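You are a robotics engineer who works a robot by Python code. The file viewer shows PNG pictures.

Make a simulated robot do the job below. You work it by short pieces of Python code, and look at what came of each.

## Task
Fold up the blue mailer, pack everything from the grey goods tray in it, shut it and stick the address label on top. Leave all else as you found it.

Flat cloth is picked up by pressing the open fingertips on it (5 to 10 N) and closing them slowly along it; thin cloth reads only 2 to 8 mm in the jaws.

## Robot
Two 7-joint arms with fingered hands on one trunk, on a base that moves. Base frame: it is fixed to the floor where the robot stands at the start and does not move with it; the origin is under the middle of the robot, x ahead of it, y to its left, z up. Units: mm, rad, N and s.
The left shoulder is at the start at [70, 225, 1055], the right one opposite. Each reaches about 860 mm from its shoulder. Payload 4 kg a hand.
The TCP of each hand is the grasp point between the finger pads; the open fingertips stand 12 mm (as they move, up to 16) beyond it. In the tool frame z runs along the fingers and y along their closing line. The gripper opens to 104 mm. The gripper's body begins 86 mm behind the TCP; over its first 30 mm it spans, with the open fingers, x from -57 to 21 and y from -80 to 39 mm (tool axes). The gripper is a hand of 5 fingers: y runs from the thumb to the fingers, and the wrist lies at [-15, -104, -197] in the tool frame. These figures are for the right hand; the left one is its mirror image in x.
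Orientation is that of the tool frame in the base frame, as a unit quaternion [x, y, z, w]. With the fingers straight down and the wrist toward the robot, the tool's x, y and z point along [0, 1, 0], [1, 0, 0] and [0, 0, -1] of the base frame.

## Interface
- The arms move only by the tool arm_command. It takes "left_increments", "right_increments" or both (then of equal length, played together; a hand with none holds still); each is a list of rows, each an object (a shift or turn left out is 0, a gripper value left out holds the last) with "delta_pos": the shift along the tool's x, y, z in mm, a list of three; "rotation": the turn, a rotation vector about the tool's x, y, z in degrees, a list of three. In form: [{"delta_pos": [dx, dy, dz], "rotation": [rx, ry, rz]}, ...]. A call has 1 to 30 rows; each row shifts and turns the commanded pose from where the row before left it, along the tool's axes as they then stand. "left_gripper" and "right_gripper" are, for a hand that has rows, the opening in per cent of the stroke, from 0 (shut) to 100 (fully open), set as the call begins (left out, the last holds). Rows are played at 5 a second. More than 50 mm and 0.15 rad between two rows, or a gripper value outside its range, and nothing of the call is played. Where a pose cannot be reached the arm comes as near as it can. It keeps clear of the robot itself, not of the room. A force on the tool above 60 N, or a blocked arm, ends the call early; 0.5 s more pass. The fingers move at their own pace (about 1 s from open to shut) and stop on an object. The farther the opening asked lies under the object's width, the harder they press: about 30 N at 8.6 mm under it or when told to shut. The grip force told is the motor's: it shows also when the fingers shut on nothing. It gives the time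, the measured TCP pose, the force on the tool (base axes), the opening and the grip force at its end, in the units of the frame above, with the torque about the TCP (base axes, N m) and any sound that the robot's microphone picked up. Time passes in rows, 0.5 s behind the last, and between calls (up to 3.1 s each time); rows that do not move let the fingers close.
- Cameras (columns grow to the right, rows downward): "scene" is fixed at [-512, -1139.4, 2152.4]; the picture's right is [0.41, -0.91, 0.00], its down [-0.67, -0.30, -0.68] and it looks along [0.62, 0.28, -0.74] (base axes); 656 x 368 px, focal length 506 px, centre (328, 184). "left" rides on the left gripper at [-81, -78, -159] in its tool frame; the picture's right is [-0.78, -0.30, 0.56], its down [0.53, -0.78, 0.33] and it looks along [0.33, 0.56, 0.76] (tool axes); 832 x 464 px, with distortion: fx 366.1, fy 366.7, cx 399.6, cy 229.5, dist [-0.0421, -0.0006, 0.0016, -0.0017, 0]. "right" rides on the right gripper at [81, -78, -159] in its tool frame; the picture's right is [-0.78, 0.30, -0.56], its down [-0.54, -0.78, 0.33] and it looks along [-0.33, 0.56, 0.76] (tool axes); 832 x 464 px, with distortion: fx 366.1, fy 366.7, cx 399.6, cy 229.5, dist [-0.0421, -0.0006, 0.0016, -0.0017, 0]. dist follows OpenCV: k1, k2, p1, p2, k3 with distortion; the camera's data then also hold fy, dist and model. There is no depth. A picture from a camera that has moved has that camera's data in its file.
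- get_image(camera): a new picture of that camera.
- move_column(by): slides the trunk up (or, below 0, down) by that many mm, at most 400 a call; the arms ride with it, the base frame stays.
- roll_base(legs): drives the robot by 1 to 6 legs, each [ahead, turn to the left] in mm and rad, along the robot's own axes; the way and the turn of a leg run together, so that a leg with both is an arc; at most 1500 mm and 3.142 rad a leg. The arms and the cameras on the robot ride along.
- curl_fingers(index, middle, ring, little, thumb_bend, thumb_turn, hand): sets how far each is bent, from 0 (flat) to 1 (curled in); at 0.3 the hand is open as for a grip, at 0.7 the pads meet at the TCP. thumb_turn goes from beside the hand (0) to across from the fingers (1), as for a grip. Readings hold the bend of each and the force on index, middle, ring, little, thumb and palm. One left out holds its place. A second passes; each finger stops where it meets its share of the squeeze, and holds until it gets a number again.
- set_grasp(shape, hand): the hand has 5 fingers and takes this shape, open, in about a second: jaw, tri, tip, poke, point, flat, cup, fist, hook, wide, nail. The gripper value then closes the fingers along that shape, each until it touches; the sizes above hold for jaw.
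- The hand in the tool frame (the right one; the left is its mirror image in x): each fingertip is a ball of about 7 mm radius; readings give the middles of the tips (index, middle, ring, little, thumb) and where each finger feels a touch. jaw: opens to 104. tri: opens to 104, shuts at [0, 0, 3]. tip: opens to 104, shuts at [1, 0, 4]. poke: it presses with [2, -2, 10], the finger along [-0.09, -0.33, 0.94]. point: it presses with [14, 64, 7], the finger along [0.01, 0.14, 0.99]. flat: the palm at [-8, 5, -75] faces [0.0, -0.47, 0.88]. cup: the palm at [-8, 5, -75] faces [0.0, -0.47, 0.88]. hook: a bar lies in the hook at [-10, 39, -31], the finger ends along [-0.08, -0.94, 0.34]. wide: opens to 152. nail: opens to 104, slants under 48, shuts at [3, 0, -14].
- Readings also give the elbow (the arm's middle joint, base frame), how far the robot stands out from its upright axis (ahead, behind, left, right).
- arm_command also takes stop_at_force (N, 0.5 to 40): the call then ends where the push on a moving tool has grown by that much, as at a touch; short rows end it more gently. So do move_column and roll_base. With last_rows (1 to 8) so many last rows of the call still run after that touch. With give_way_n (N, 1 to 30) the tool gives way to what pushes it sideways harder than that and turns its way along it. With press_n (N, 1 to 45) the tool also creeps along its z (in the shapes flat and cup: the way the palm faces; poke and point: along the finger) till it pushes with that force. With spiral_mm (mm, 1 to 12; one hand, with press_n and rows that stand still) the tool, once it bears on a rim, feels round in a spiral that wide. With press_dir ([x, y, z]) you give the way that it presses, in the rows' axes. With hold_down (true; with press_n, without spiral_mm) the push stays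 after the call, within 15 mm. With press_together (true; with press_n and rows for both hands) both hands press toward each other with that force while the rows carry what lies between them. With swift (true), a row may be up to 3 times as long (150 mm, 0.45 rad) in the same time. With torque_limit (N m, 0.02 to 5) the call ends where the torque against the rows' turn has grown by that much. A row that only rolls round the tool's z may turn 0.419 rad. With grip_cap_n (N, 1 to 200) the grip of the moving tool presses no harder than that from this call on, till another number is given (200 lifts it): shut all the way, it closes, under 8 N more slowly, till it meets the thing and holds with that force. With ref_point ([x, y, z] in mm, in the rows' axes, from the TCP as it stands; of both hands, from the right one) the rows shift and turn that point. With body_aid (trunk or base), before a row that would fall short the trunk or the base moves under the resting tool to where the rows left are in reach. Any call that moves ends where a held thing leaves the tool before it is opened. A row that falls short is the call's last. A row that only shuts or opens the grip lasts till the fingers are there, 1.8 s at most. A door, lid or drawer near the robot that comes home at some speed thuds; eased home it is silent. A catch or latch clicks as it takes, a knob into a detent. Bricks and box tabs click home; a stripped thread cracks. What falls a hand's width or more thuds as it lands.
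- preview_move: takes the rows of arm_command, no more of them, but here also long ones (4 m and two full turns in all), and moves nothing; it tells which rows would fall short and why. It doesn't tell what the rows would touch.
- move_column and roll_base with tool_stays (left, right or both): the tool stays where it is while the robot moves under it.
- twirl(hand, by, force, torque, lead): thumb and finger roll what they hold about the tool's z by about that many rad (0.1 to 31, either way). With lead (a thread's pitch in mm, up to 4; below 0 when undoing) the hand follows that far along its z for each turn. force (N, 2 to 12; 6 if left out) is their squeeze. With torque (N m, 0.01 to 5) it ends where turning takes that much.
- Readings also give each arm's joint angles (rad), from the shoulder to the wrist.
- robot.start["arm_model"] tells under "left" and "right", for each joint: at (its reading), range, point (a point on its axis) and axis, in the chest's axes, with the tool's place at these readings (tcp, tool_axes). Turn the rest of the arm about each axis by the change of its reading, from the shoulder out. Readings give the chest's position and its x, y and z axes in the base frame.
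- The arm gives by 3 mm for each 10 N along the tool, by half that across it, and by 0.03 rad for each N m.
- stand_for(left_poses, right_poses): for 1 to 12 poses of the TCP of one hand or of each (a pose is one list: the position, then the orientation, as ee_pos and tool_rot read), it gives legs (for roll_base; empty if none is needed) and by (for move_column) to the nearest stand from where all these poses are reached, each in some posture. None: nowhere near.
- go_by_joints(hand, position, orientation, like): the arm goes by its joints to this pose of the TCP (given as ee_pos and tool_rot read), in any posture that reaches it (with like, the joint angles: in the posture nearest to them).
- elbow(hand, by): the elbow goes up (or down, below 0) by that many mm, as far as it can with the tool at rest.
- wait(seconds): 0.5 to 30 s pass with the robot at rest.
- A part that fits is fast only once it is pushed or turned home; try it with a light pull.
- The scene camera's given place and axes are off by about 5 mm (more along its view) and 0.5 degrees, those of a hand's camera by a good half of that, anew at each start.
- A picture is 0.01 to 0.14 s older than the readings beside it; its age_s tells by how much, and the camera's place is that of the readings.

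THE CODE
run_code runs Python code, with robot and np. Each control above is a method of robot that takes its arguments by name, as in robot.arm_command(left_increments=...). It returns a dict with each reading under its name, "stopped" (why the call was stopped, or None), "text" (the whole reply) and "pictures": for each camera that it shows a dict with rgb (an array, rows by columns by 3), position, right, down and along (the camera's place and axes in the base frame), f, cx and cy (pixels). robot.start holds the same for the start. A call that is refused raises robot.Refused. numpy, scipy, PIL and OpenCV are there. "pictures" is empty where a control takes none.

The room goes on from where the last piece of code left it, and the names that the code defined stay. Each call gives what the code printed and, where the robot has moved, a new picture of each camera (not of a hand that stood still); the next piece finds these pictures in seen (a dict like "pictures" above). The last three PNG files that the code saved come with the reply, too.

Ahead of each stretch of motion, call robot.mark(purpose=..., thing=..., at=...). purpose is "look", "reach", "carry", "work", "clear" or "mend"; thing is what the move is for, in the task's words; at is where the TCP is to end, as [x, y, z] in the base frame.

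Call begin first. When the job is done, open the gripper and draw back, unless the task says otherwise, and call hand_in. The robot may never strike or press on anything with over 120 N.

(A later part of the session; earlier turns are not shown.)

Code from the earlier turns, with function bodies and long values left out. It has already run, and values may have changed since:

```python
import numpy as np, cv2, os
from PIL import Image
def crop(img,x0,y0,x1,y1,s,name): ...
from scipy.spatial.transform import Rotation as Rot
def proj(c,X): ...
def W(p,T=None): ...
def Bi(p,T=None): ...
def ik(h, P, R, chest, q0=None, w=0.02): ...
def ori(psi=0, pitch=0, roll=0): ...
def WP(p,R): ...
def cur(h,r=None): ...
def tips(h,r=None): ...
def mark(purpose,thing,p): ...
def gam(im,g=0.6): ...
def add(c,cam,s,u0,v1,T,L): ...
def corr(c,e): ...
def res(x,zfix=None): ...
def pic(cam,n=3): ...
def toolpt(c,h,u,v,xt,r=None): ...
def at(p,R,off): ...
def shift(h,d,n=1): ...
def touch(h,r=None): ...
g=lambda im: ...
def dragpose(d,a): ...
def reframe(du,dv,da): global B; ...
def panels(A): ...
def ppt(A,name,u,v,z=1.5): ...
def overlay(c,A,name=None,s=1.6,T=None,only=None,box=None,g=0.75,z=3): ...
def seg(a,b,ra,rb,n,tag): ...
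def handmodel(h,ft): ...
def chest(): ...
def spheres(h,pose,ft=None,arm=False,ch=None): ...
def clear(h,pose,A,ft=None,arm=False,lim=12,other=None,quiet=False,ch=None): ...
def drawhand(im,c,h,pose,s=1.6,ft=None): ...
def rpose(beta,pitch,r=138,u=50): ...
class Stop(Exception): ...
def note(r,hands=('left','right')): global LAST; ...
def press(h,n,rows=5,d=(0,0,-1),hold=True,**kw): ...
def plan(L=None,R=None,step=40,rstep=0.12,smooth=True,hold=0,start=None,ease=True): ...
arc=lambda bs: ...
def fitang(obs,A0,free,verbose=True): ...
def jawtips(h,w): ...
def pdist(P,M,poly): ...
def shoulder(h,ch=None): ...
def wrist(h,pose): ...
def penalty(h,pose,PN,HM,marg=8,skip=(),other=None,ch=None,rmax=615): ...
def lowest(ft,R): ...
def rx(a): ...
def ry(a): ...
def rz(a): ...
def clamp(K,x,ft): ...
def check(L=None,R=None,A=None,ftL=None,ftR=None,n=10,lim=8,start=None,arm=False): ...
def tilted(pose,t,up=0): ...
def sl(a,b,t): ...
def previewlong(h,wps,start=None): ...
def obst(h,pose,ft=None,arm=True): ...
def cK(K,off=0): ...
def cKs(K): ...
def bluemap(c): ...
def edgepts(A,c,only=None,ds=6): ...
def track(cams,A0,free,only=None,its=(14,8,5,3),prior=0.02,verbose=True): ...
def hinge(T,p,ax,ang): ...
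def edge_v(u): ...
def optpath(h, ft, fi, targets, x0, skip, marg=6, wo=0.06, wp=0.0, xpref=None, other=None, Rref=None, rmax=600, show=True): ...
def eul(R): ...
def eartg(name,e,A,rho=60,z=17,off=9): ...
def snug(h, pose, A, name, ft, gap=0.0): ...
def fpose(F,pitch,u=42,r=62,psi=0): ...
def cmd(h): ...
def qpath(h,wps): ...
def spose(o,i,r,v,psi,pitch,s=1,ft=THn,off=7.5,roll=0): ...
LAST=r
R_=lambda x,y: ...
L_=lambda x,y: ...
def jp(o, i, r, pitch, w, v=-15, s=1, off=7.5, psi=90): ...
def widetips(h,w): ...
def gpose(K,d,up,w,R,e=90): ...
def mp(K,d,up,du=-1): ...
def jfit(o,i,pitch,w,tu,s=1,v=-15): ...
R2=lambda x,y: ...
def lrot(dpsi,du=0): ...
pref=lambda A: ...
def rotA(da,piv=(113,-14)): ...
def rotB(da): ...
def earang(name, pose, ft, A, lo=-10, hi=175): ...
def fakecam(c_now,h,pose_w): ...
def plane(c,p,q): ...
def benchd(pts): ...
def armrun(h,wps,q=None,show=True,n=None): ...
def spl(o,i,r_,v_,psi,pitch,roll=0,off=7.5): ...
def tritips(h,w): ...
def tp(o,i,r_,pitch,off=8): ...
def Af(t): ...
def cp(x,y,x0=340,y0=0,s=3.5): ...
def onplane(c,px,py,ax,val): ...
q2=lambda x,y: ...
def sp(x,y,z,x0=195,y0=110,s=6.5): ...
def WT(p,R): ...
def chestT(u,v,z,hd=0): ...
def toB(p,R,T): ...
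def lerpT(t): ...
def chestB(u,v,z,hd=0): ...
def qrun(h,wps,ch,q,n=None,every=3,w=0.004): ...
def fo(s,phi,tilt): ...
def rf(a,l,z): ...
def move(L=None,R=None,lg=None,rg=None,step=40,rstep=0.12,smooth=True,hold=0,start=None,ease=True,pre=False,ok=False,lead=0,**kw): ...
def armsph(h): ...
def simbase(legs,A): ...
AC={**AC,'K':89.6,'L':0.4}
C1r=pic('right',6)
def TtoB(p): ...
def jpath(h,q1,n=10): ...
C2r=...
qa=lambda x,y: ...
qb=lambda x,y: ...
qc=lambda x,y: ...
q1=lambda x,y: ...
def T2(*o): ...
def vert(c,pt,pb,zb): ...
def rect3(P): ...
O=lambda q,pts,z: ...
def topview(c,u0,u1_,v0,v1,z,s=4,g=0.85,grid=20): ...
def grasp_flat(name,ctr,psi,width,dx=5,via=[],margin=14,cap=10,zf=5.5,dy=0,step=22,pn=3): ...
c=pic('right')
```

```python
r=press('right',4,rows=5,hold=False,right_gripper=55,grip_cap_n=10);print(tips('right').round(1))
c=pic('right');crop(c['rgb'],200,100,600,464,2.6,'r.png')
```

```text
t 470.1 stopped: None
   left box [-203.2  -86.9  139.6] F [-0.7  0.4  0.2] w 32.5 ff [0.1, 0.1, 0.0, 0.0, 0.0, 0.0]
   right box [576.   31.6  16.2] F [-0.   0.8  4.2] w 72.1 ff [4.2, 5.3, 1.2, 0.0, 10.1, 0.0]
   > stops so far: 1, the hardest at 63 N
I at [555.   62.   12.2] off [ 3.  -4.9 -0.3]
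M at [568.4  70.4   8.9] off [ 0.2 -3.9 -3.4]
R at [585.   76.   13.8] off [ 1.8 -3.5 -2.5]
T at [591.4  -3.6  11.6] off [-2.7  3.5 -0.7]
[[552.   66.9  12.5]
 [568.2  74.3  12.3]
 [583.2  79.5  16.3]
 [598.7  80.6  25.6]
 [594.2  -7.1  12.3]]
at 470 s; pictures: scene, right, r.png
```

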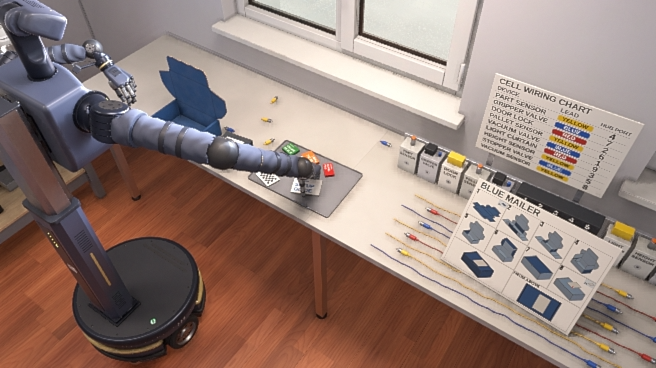

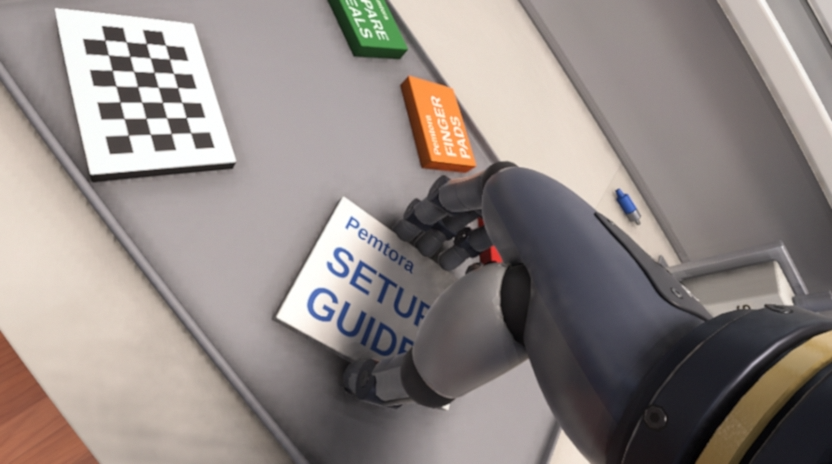

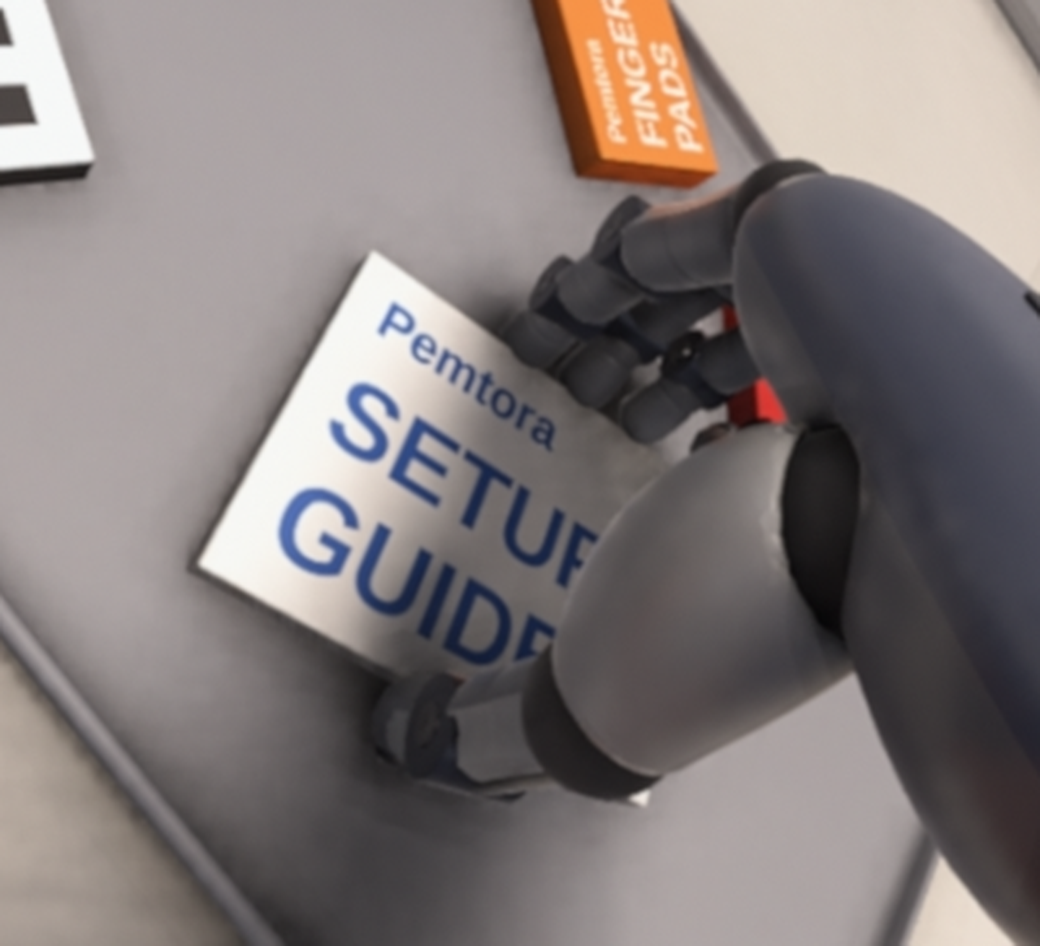

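```python
p,R=cur('right')
wr=[(p+[0,0,25],R),(p+[-25,-5,75],ori(30)),([400,5,130],ori(58)),([200,-10,132],ori(84)),([30,-8,130],ori(90)),([-28,-6,100],ori(90)),([-30,-5,55],ori(90)),([-30,-5,17],ori(90))]
check(R=wr,A=AC,ftR=jawtips('right',88),n=40,lim=14)
_=qrun('right',[cur('right')]+wr,chest(),LAST['right_joint angles'],every=5)
move(R=wr,pre=True,step=36)
```

```text
40 right [-30.  -5.  17.] Mtip/base:3 Itip/base:3 Ttip/base:4 Mtip/table:6 Itip/table:6 Ttip/table:7
  [576.  32.  16.] [ 0.85  1.28 -1.42  1.   -0.68  0.65  1.85] 0 0 elb [ 532. -301.  377.] wr [634. -57. 213.]
  [535.  24. 101.] [ 0.77  1.43 -1.13  1.3  -0.97  0.79  2.07] 0 0 elb [ 547. -338.  410.] wr [606. -54. 298.]
  [435.   9. 127.] [ 0.8   1.44 -1.1   1.58 -1.09  0.87  2.09] 0 0 elb [ 548. -340.  415.] wr [526. -44. 325.]
  [329.  -2. 131.] [ 0.94  1.34 -1.21  1.77 -1.22  0.91  2.16] 0 0 elb [ 540. -311.  401.] wr [431. -29. 328.]
  [222. -10. 132.] [ 1.07  1.15 -1.33  1.86 -1.33  0.96  2.25] 0 0 elb [ 515. -253.  381.] wr [327. -11. 329.]
  [114.  -9. 132.] [ 1.13  0.89 -1.38  1.87 -1.5   0.96  2.47] 0 0 elb [ 465. -188.  358.] wr [220.  -0. 329.]
  [  8.  -7. 126.] [ 1.02  0.57 -1.25  1.78 -1.72  1.08  2.63] 0 0 elb [ 383. -143.  305.] wr [112.   7. 323.]
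  [-30.  -5.  38.] [ 0.79  0.4  -1.15  1.57 -1.91  1.07  2.5 ] 0 0 elb [ 331. -165.  236.] wr [ 75.  10. 236.]
  [-30.  -5.  17.] [ 0.77  0.39 -1.17  1.53 -1.91  1.03  2.46] 0 0 elb [ 328. -170.  230.] wr [ 75.  10. 214.]
22 rows: ['every row is in reach']
at 470 s; pictures: scene
```

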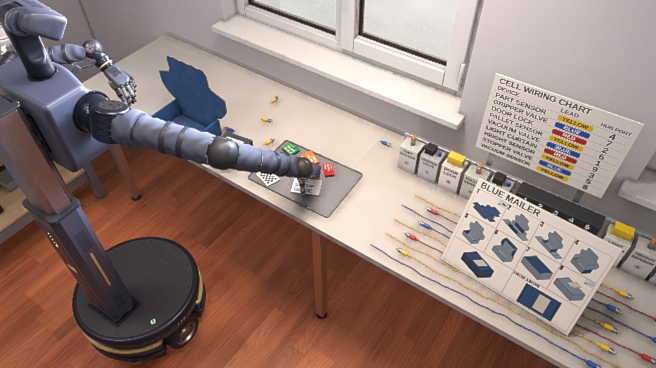

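```python
def carry(name,wr,step=38,lift=(6,8,11),end=(8,4)):
    p,R=cur('right');dz=sum(lift);pe,Re=wr[-1];pe=np.array(pe,float)
    rows=[shift('right',(0,0,d))[0] for d in lift]
    a=plan(R=wr[:-1]+[(pe+[0,0,sum(end)],Re)],step=step,start={'right':(p+[0,0,dz],R)})['right_increments']
    rows+=a+[dict(delta_pos=[float(v) for v in Re.T@np.array([0,0,-d])]) for d in end]
    t=robot.preview_move(right_increments=rows[:30])['text'];assert len(rows)<=30 and 'every row is in reach' in t,(len(rows),t)
    mark('carry',name,pe)
    r=note(robot.arm_command(right_increments=rows));touch('right')
    if r['stopped']: raise Stop(r['stopped'])
wr[-1]=([-30,-5,18],ori(90))
carry('setup guide',wr[1:])
c=pic('right');overlay(c,AC,'r.png',s=1.5,only=['base','F','rL','rR'])
```

```text
t 475.4 stopped: None
   left box [-202.7  -86.9  139.8] F [-0.1 -0.6  0.1] w 32.5 ff [0.0, 0.0, 0.1, 0.1, 0.0, 0.0]
   right box [-31.   -4.8  17.5] F [ 0.5 -1.   3.7] w 68.0 ff [4.1, 3.1, 0.8, 0.0, 8.1, 0.0]
   > stops so far: 1, the hardest at 63 N
I at [-67.7  -9.2  10.8] off [ 4.3  1.  -2.4]
M at [-67.9   5.4  10.9] off [ 4.3  0.3 -4.4]
R at [-66.9  23.4  10.9] off [-0.   0.1 -6.5]
T at [ 5.6 -5.1 13.8] off [-5.   0.4 -0.7]
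at 475 s; pictures: scene, right, r.png
```

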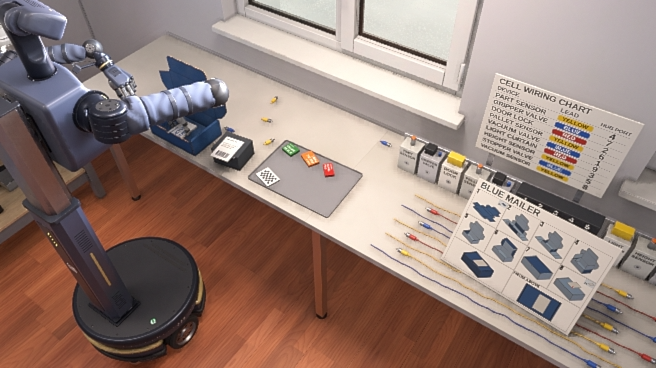

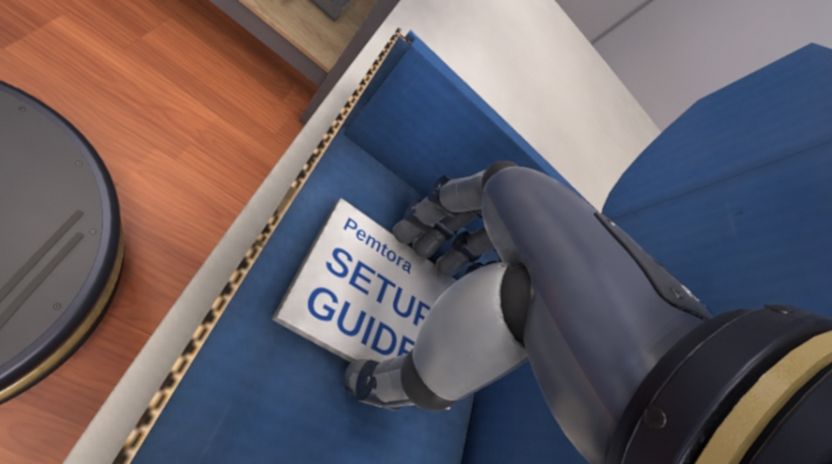

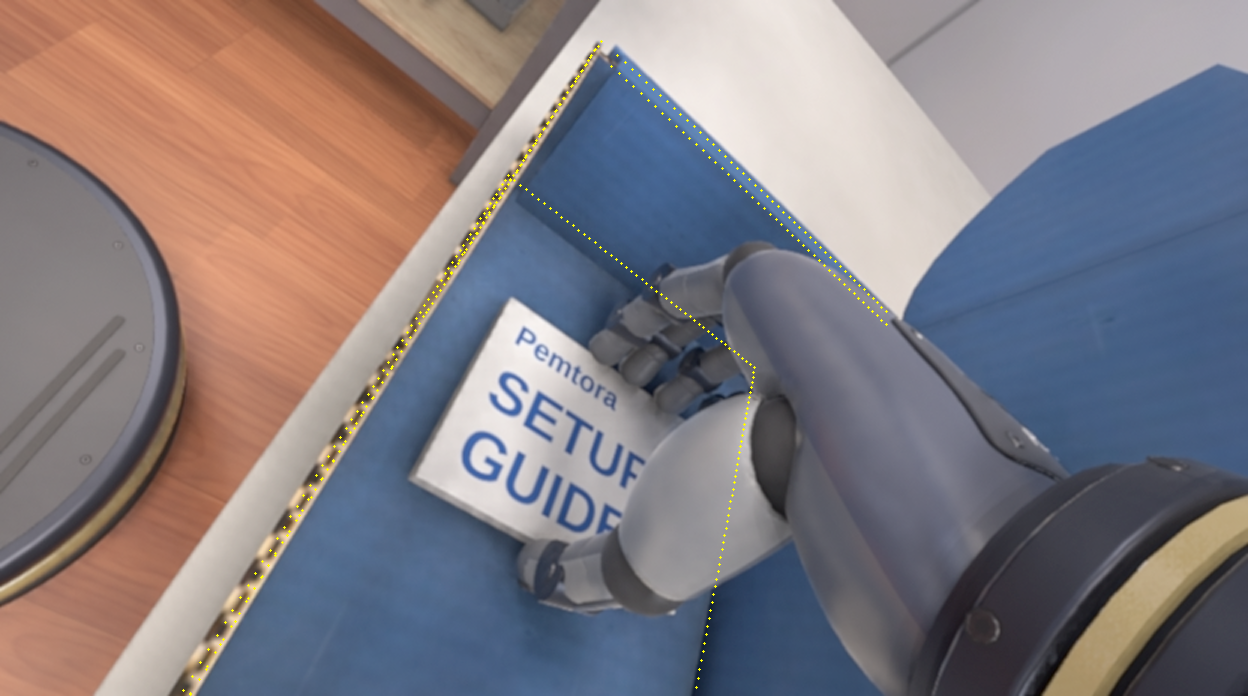

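```python
p,R=cur('right');Rc=ori(72);pc=np.array([431,-11.5,20.])+Rc[:,0]*2+Rc[:,1]*-1.5
wr=[(p+[0,0,35],R),([-26,-6,100],R),([30,-8,122],R),([250,-12,122],ori(82)),([390,-13,108],ori(74)),(pc+[0,0,50],Rc),(pc+[0,0,24],Rc)]
check(R=wr,A=AC,ftR=jawtips('right',87),n=40,lim=12)
if move(R=wr,pre=True,step=40,lead=1):
    mark('reach','checker card',pc)
    r=move(R=wr,rg=83,step=40,lead=1,grip_cap_n=200)
    C3r=pic('right');Image.fromarray(topview(C3r,350,520,-80,60,11,s=6)).save('r.png');print(tips('right').round(1))
```

```text
16 rows: ['every row is in reach']
t 481.0 stopped: None
   left box [-202.7  -86.7  139.7] F [-0.7  0.2  0.6] w 32.5 ff [0.1, 0.0, 0.1, 0.0, 0.0, 0.0]
   right box [431.4 -17.4  43.9] F [ 0.2 -0.1  0.3] w 87.1 ff [0.0, 0.0, 0.0, 0.1, 0.1, 0.0]
   > stops so far: 1, the hardest at 63 N
[[381.8  -7.5  39.4]
 [386.2   8.4  40.1]
 [391.7  24.4  44. ]
 [399.2  37.7  57.4]
 [479.9 -32.6  40.6]]
at 481 s; pictures: scene, right, r.png
```

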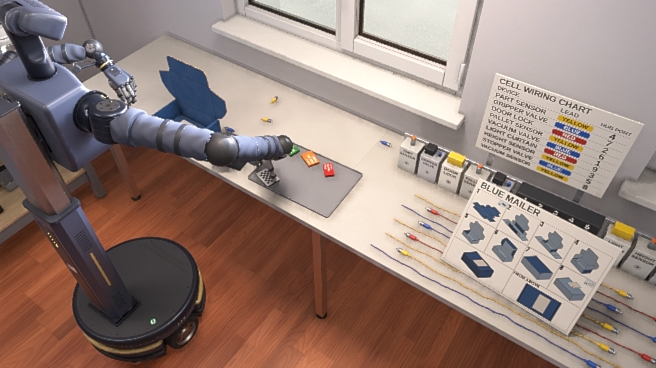

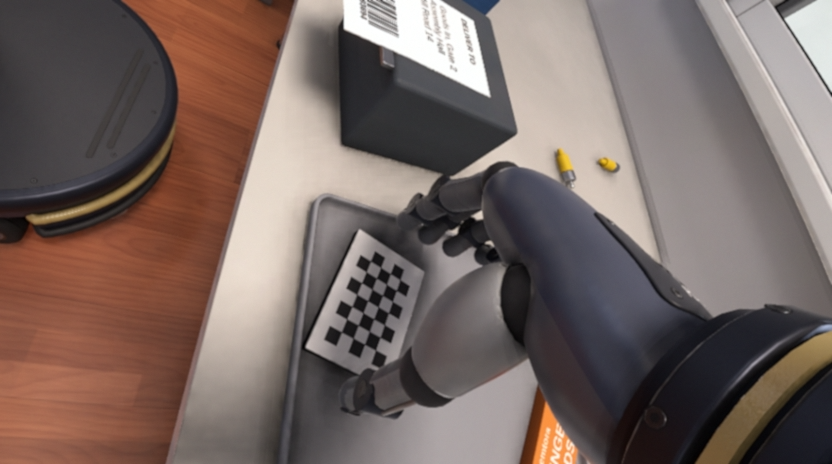

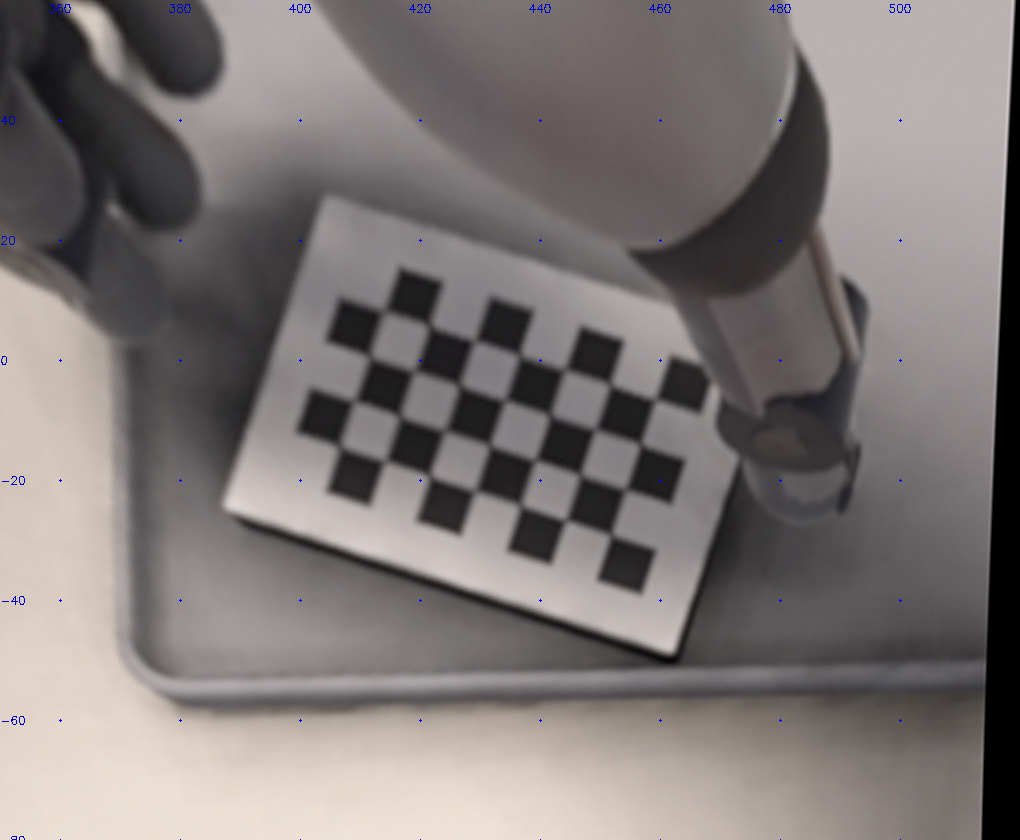

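```python
move(R=[([434,-13.5,30],Rc),([434,-13.2,19],Rc)],step=9)
r=press('right',4,rows=3,hold=False);print(tips('right').round(1))
if cur('right')[0][2]<18:
    r=press('right',4,rows=5,hold=False,right_gripper=60,grip_cap_n=8);print(tips('right').round(1))
c=pic('right');crop(c['rgb'],200,100,600,464,2.6,'r.png')
```

```text
t 481.9 stopped: None
   left box [-203.5  -87.1  139.8] F [-0.2 -1.1 -0.2] w 32.5 ff [0.0, 0.0, 0.1, 0.1, 0.0, 0.1]
   right box [434.6 -10.9  20.3] F [-0.2 -0.6 -0.8] w 87.1 ff [0.0, 0.1, 0.0, 0.0, 0.0, 0.0]
   > stops so far: 1, the hardest at 63 N
t 482.8 stopped: None
   left box [-203.5  -87.2  139.8] F [-1.1  0.4  0.4] w 32.5 ff [0.0, 0.0, 0.0, 0.0, 0.0, 0.0]
   right box [434.7 -12.3  15.2] F [-1.   0.2 -0.1] w 87.0 ff [0.3, 0.2, 0.1, 0.0, 0.1, 0.1]
   > stops so far: 1, the hardest at 63 N
no touch
[[384.   -1.4  10.9]
 [389.5  13.5  11.4]
 [395.   29.5  15.3]
 [402.6  42.9  28.7]
 [483.1 -27.6  11.9]]
t 485.0 stopped: None
   left box [-203.7  -87.5  139.9] F [0.4 0.4 0.1] w 32.5 ff [0.0, 0.0, 0.0, 0.0, 0.0, 0.0]
   right box [434.7 -11.1  15.3] F [ 0.9 -1.6  4.6] w 75.9 ff [3.0, 4.1, 1.7, 0.0, 7.5, 0.0]
   > stops so far: 1, the hardest at 63 N
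I at [394.9  -4.4  11.9] off [ 4.6 -0.8  1. ]
M at [397.2  12.3   7.8] off [ 3.  -1.2 -4.9]
R at [405.   28.3  11.3] off [ 3.7 -0.9 -4.5]
T at [472.2 -23.2  12.3] off [-5.7  1.3  0.5]
[[390.3  -3.7  11. ]
 [394.2  13.5  12.8]
 [401.3  29.2  15.8]
 [407.9  43.1  29.2]
 [477.9 -24.5  11.7]]
at 485 s; pictures: scene, right, r.png
```

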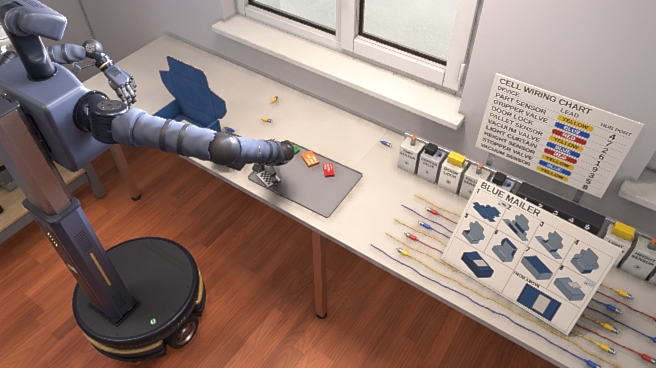

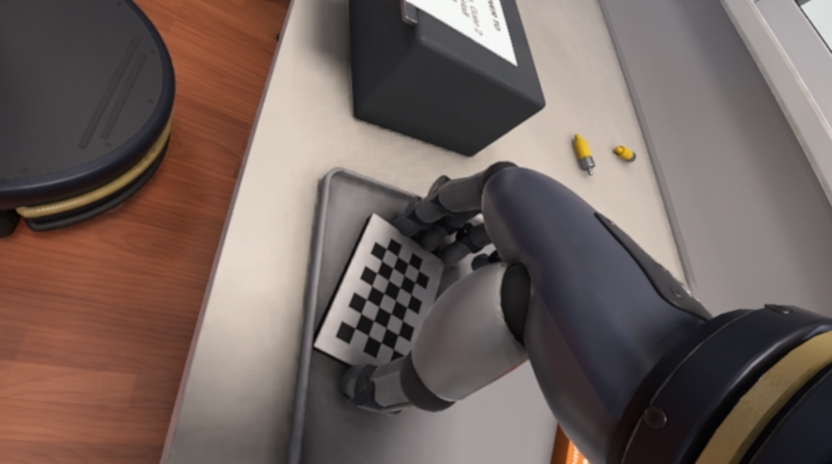

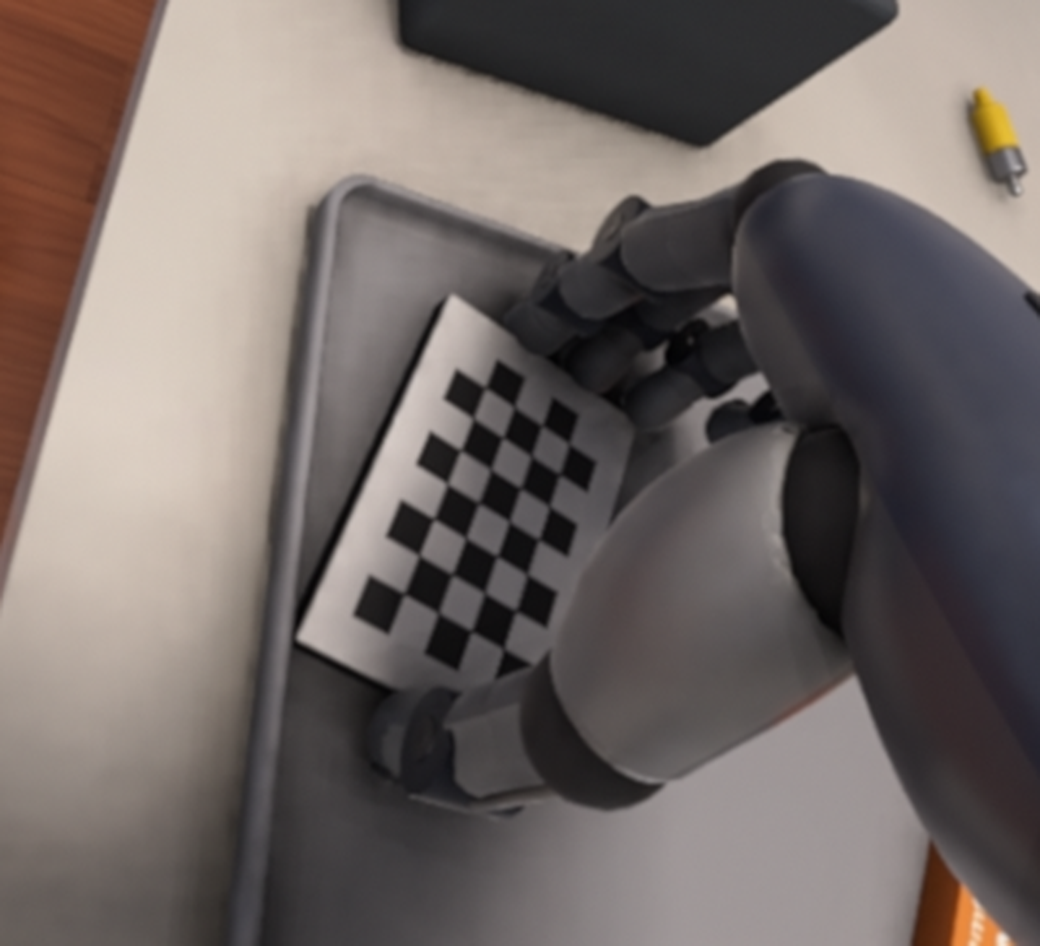

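```python
p,R=cur('right')
wr=[(p+[-5,0,70],R),([385,-10,118],ori(76)),([220,-10,126],ori(85)),([30,-6,124],ori(90)),([-26,-2,98],ori(90)),([-29,0,60],ori(90)),([-29,0,25],ori(90))]
check(R=wr,A=AC,ftR=jawtips('right',88),n=40,lim=12)
carry('checker card',wr)
c=pic('right');crop(c['rgb'],200,100,600,464,2.6,'r.png')
```

```text
35 right [-28.  -1.  87.] wrist/T:11
36 right [-29.  -0.  74.] wrist/T:10
37 right [-29.  -0.  61.] wrist/T:10
38 right [-29.   0.  48.] wrist/T:10
39 right [-29.   0.  36.] wrist/T:10 wrist/L:10
40 right [-29.   0.  25.] wrist/L:10 wrist/T:10 Mtip/base:11 Itip/base:11 Ttip/base:12
t 489.5 stopped: None
   left box [-203.1  -86.7  140.3] F [-0.7 -0.3 -0.1] w 32.5 ff [0.1, 0.0, 0.0, 0.1, 0.1, 0.0]
   right box [-31.9   0.6  24.3] F [ 1.  -0.7  5.3] w 76.5 ff [3.5, 2.2, 5.7, 0.0, 6.5, 0.1]
   > stops so far: 1, the hardest at 63 N
I at [-72.3  -5.   20. ] off [ 6.6 -0.3  0.2]
M at [-73.6  11.3  19.8] off [ 4.3 -0.3  0.4]
R at [-71.1  27.3  17.8] off [ 0.7 -0.7 -8.4]
T at [ 7.7  0.3 19.8] off [-5.6 -0.9 -1.2]
at 490 s; pictures: scene, right, r.png
```

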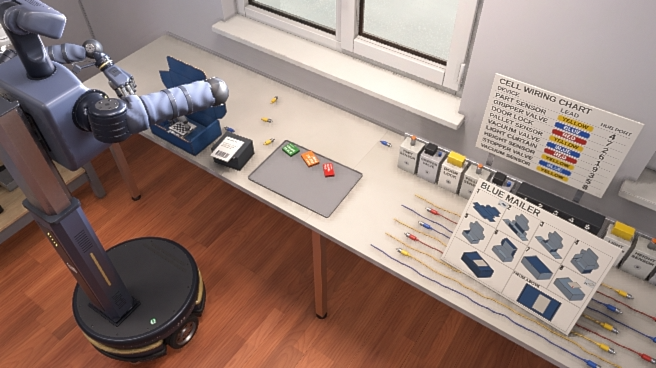

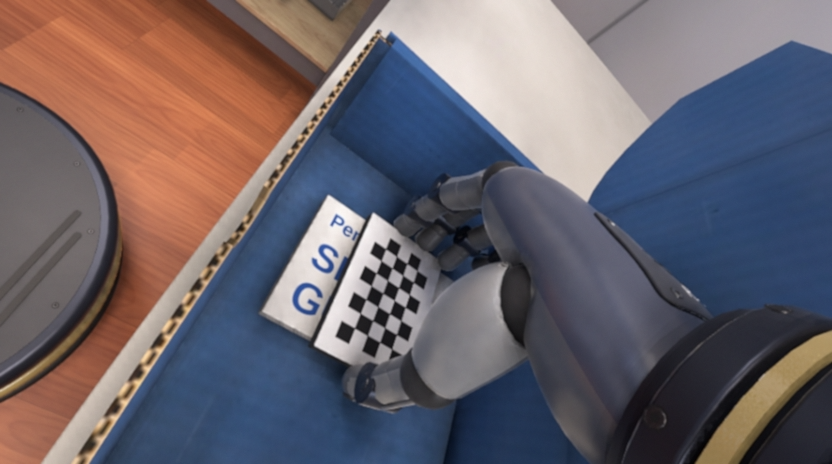

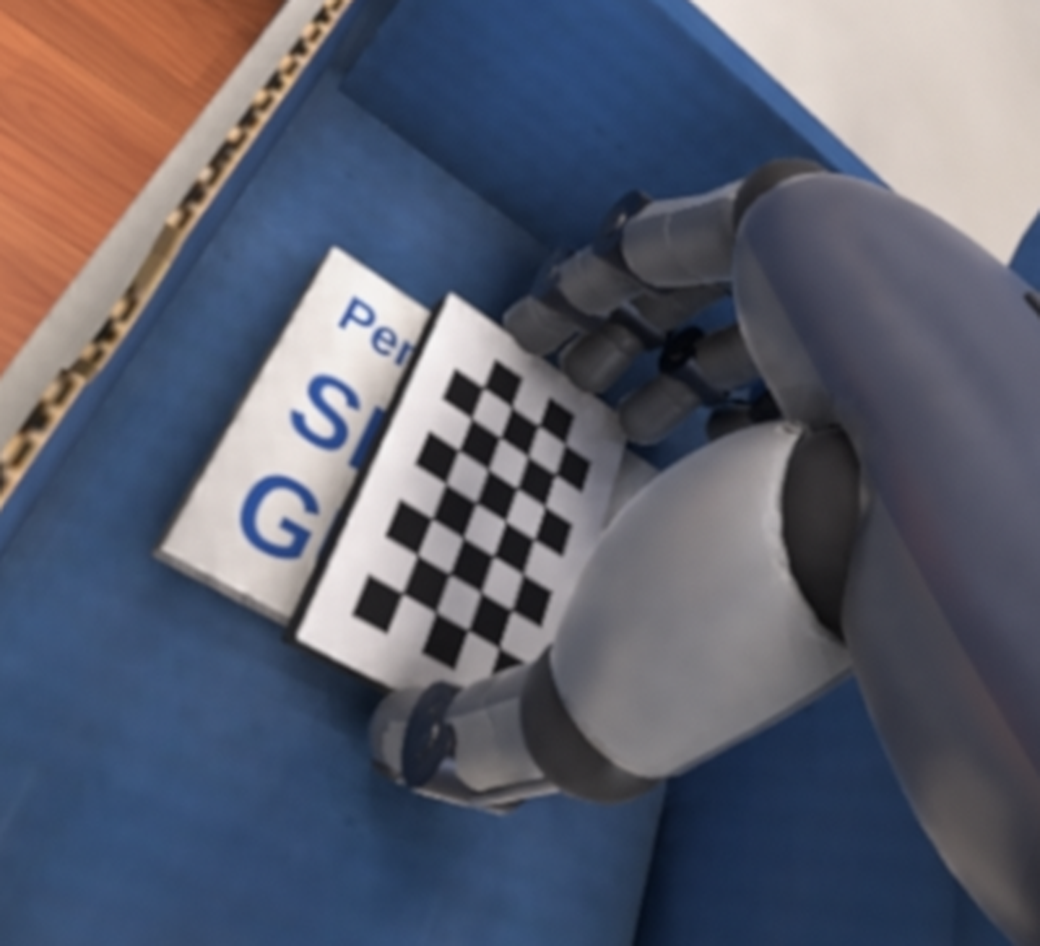

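```python
print(LAST['right_joint angles'],Bi(LAST['right_elbow']).round(),chest())
p,R=cur('right');Rg=ori(-14);pg=np.array([416,151,20.])+Rg[:,0]*-3
wr=[(p+[0,-2,35],R),([-26,-8,100],R),([20,-22,128],ori(70)),([130,-30,135],ori(25)),([300,20,130],ori(0)),(pg+[-15,-15,75],Rg),(pg+[0,0,28],Rg)]
check(R=wr,A=AC,ftR=jawtips('right',87),n=40,lim=10)
_=qrun('right',[cur('right')]+wr,chest(),LAST['right_joint angles'],every=3,w=0.002)
move(R=wr,pre=True,step=40,lead=1)
```

```text
[1.412, 0.333, -2.096, 1.508, -1.241, 0.407, 2.461] [315. -78. 391.] (204.7, 109.4, 1234.4, -0.162)
  [-32.   1.  24.] [ 1.32  0.38 -1.95  1.51 -1.4   0.51  2.52] 0 0 elb [325. -91. 369.] wr [ 73.  15. 222.]
  [-25.  -8. 101.] [ 1.18  0.5  -1.55  1.7  -1.67  0.85  2.7 ] 0 0 elb [ 363. -115.  341.] wr [ 79.   5. 299.]
  [  5. -19. 124.] [ 0.6   0.41 -0.78  1.91 -2.16  1.38  2.81] 0 0 elb [ 340. -206.  208.] wr [110. -31. 322.]
  [ 38. -24. 130.] [ 0.37  0.3  -0.51  2.05 -2.41  1.56  2.87] 0 0 elb [ 310. -260.  164.] wr [137. -60. 327.]
  [ 67. -28. 133.] [ 0.24  0.21 -0.36  2.15 -2.62  1.65  2.93] 0 0 elb [ 284. -298.  143.] wr [156. -86. 330.]
  [101. -30. 135.] [ 0.14  0.13 -0.25  2.24 -2.8   1.7   2.99] 0 0 elb [ 260. -328.  132.] wr [ 173. -107.  332.]
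  [151. -28. 135.] [ 0.07  0.08 -0.08  2.29 -2.86  1.71  3.  ] 1 2 elb [ 250. -350.  128.] wr [ 211. -118.  331.]
  [228.  -9. 133.] [ 0.08  0.11  0.11  2.25 -2.86  1.7   3.  ] 0 1 elb [ 263. -347.  130.] wr [ 267. -109.  330.]
  [301.  21. 130.] [ 0.15  0.15  0.26  2.12 -2.86  1.66  3.  ] 1 2 elb [ 278. -326.  135.] wr [324. -85. 326.]
  [358.  75. 120.] [ 0.28  0.22  0.31  1.86 -2.86  1.55  3.  ] 1 3 elb [ 300. -286.  151.] wr [372. -32. 316.]
  [404. 135.  95.] [ 0.42  0.27  0.31  1.54 -2.86  1.37  3.  ] 2 6 elb [ 318. -247.  173.] wr [414.  24. 290.]
  [419. 150.  48.] [ 0.43  0.29  0.28  1.36 -2.86  1.21  3.  ] 1 5 elb [ 324. -245.  176.] wr [424.  41. 243.]
23 rows: ['every row is in reach']
at 490 s; pictures: scene
```

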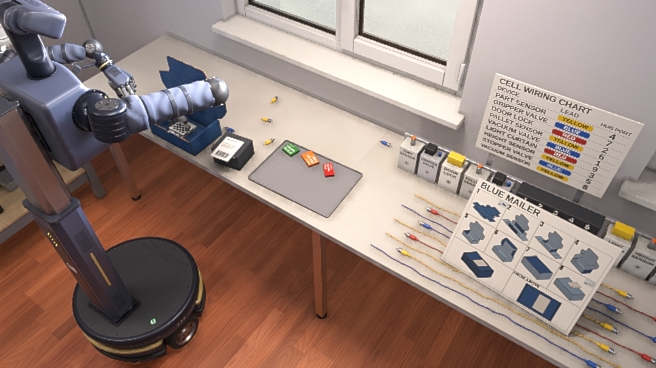

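```python
wr=[(p+[0,-2,35],R),([-26,-8,100],R),([25,-18,126],ori(86)),([215,-30,128],ori(65))]
check(R=wr,A=AC,ftR=jawtips('right',87),n=30,lim=10)
mark('reach','green box (spare seals)',pg)
r=move(R=wr,rg=84,step=40,lead=1,grip_cap_n=200);print(LAST['right_joint angles'])
ph=pg+[-5,-8,50]
best=None
for q0 in ([0.9,0.93,-1.29,1.39,0.72,-0.74,0.86],[1.2,0.93,-1.6,1.39,0.5,-0.74,1.2],[1.5,0.93,-2.0,1.39,0.3,-0.5,1.5]):
    q,e1,e2,pts=ik('right',*WP(ph,Rg),chest(),q0,w=0.002);print(q.round(2),round(e1),Bi(pts[3]).round())
q,e1,e2,pts=ik('right',*WP(ph,Rg),chest(),[1.2,0.93,-1.6,1.39,0.5,-0.74,1.2],w=0.002)
_=jpath('right',q)
```

```text
t 493.6 stopped: None
   left box [-203.7  -85.8  138.7] F [ 0.2  0.1 -0.2] w 32.5 ff [0.0, 0.0, 0.0, 0.0, 0.1, 0.0]
   right box [217.9 -33.3 128.5] F [ 0.4 -0.3  0.7] w 87.1 ff [0.0, 0.0, 0.0, 0.1, 0.0, 0.0]
   > stops so far: 1, the hardest at 63 N
[1.745, 1.194, -2.203, 2.058, -1.443, 0.513, 2.686]
[ 0.86  1.06 -1.12  1.48  0.77 -0.87  0.87] 0 [ 501. -248.  341.]
[ 1.05  1.09 -1.41  1.48  0.81 -0.8   0.96] 0 [ 506. -238.  369.]
[ 1.3   1.09 -1.77  1.48  0.85 -0.71  1.09] 0 [ 505. -224.  401.]
   [216. -31. 129.] [65.  0.  0.]
   [192.  -0. 147.] [62. 10.  1.]
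   [180.  39. 166.] [57. 19.  2.]
   [184.  82. 184.] [50. 26.  2.]
   [202. 125. 196.] [40. 31.  2.]
   [234. 162. 198.] [30. 33.  2.]
   [276. 188. 189.] [19. 32.  3.]
   [321. 200. 168.] [ 8. 28.  3.]
   [362. 196. 139.] [-2. 21.  2.]
   [395. 176. 104.] [-9. 11.  1.]
   [414. 142.  70.] [-14.  -0.  -0.]
at 494 s; pictures: scene, right
```

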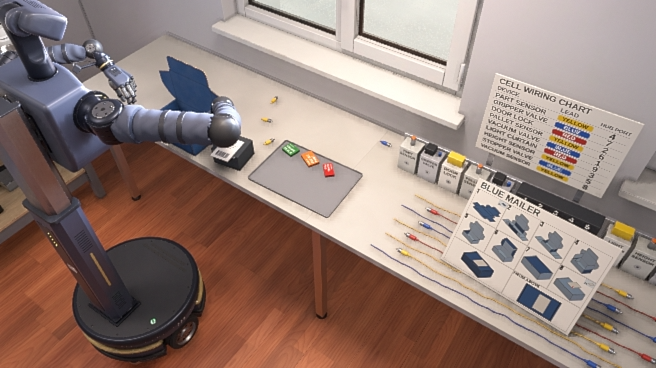

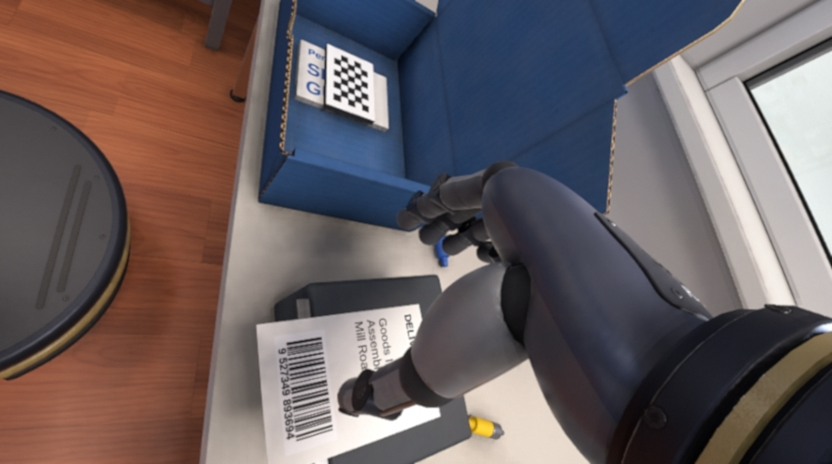

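```python
C4r=pic('right',6)
r=move(R=[([375,0,122],ori(42))],rg=54,step=42,ease=False);print(LAST['right_joint angles'])
q,e1,e2,pts=ik('right',*WP(ph,Rg),chest(),[1.3,1.09,-1.77,1.48,0.85,-0.71,1.09],w=0.002)
jp_=jpath('right',q)
print(min(min(clear('right',ps,AC,lim=200,quiet=True).values(),default=200) for ps in jp_))
```

```text
t 495.0 stopped: None
   left box [-203.7  -85.8  138.6] F [ 0.1 -0.6  0.5] w 32.5 ff [0.0, 0.0, 0.0, 0.0, 0.1, 0.0]
   right box [375.1   1.6 122.9] F [0.2 0.  0.9] w 56.7 ff [0.1, 0.1, 0.1, 0.0, 0.0, 0.0]
   > stops so far: 1, the hardest at 63 N
[1.656, 1.463, -2.075, 1.843, -1.33, 0.574, 2.581]
   [374.   1. 123.] [42. -0. -0.]
   [350.  37. 142.] [41.  9.  0.]
   [337.  75. 163.] [38. 18.  0.]
   [334. 111. 180.] [33. 25.  0.]
   [343. 144. 192.] [26. 30.  0.]
   [359. 171. 194.] [18. 32.  1.]
   [379. 189. 185.] [ 9. 31.  2.]
   [399. 195. 166.] [ 1. 27.  2.]
   [414. 190. 138.] [-6. 20.  1.]
   [420. 171. 104.] [-11.  11.   1.]
   [414. 142.  70.] [-14.  -0.  -0.]
59.30018189304607
at 495 s; pictures: scene, right
```

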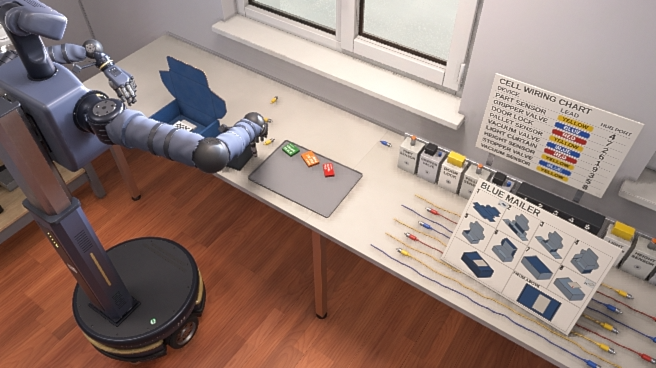

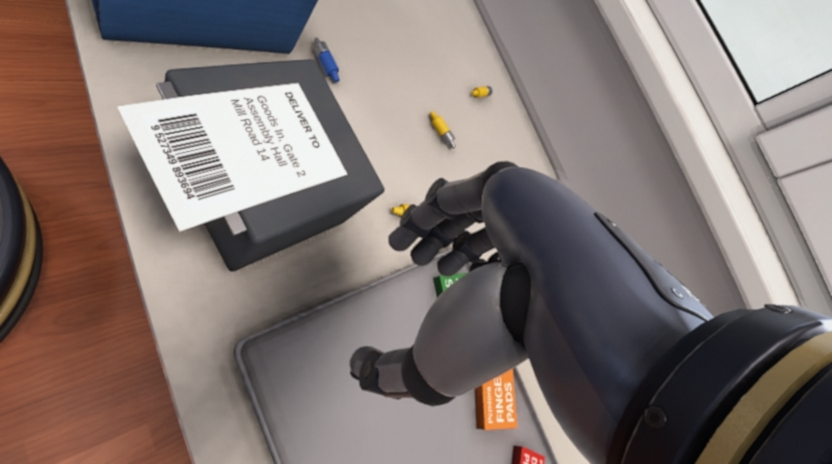

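```python
C5r=pic('right',6)
def gbj(h,p,R,like):
    P,Rw=WP(np.array(p,float),R)
    return note(robot.go_by_joints(hand=h,position=[float(x) for x in P],orientation=[float(x) for x in Rot.from_matrix(Rw).as_quat()],like=[float(x) for x in like]))
r=gbj('right',ph,Rg,q);print(LAST['right_joint angles'],eul(cur('right')[1]))
C6r=pic('right',5);Image.fromarray(topview(C6r,350,660,90,230,14.5,s=4.5)).save('r.png');print(tips('right').round(1))
```

```text
t 498.3 stopped: None
   left box [-203.5  -86.   139. ] F [-0.5  0.5 -0.1] w 32.5 ff [0.0, 0.0, 0.0, 0.1, 0.0, 0.0]
   right box [414.5 141.4  69.2] F [ 0.6 -0.5  1.1] w 56.8 ff [0.0, 0.1, 0.0, 0.0, 0.0, 0.0]
   > stops so far: 1, the hardest at 63 N
[1.101, 1.089, -1.475, 1.484, 0.819, -0.784, 0.983] [-14.   0.   0.]
[[417.8 175.9  65.7]
 [433.7 172.9  65.5]
 [451.5 169.3  69.4]
 [464.7 167.   81.7]
 [405.2 106.   66. ]]
at 498 s; pictures: scene, right, r.png
```

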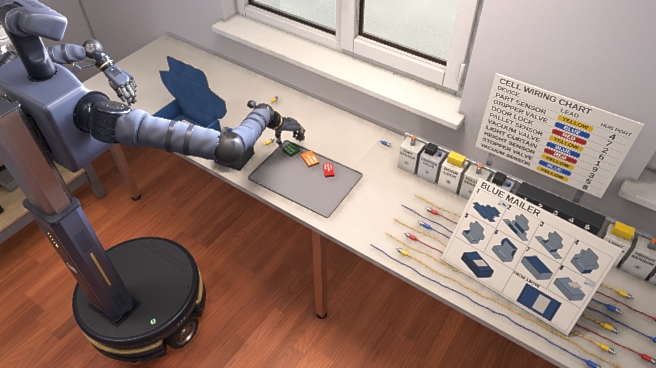

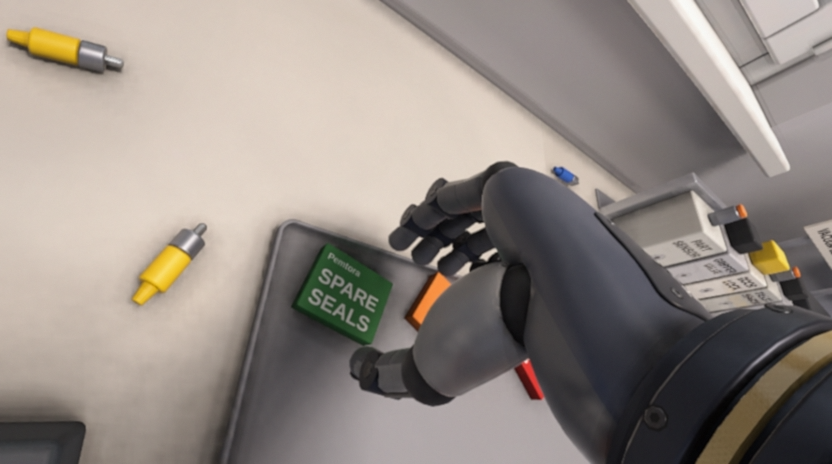

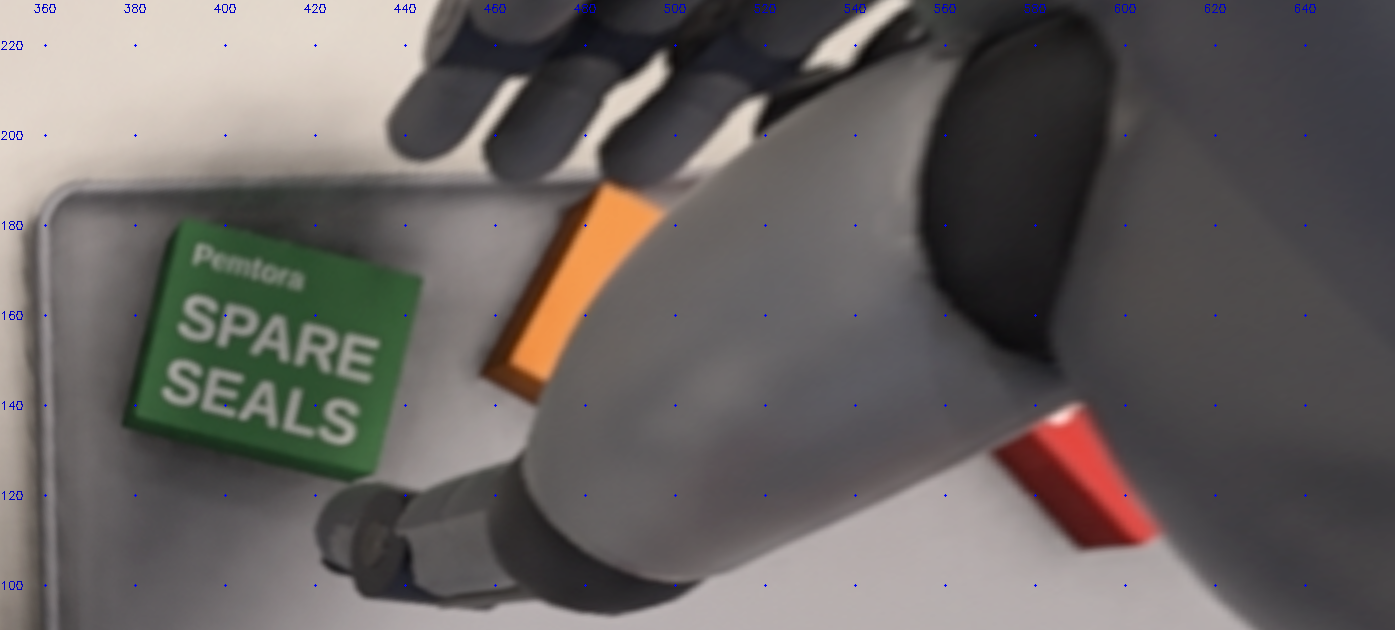

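```python
def slant(ctr,psi,dx,prof):
    R=ori(psi);return [(np.array([ctr[0],ctr[1],z])+R[:,0]*dx+R[:,1]*y,R) for y,z in prof]
wr=slant((412.5,152.8),-13.7,-8,[(-3,42),(-3.5,30),(-6.5,23.5),(-10,20),(-12,17)])
mark('reach','green box (spare seals)',wr[-1][0])
P0=cur('right');rows=plan(R=wr[:2],step=14)['right_increments']+plan(R=wr[2:],step=4,ease=False,start={'right':wr[1]})['right_increments']
r=note(robot.arm_command(right_increments=rows));touch('right');print(tips('right').round(1))
c=pic('right');crop(c['rgb'],200,100,600,464,2.6,'r.png')
```

```text
t 500.0 stopped: None
   left box [-203.4  -86.   138.9] F [ 0.2  0.4 -0.2] w 32.5 ff [0.0, 0.0, 0.0, 0.0, 0.0, 0.0]
   right box [415.7 139.6  18.7] F [0.3 1.4 0.2] w 56.8 ff [0.1, 0.0, 0.1, 0.0, 0.0, 0.0]
   > stops so far: 1, the hardest at 63 N
no touch
[[419.1 174.1  15.2]
 [434.9 171.1  15. ]
 [452.8 167.5  18.9]
 [465.9 165.2  31.2]
 [406.4 104.2  15.5]]
at 500 s; pictures: scene, right, r.png
```

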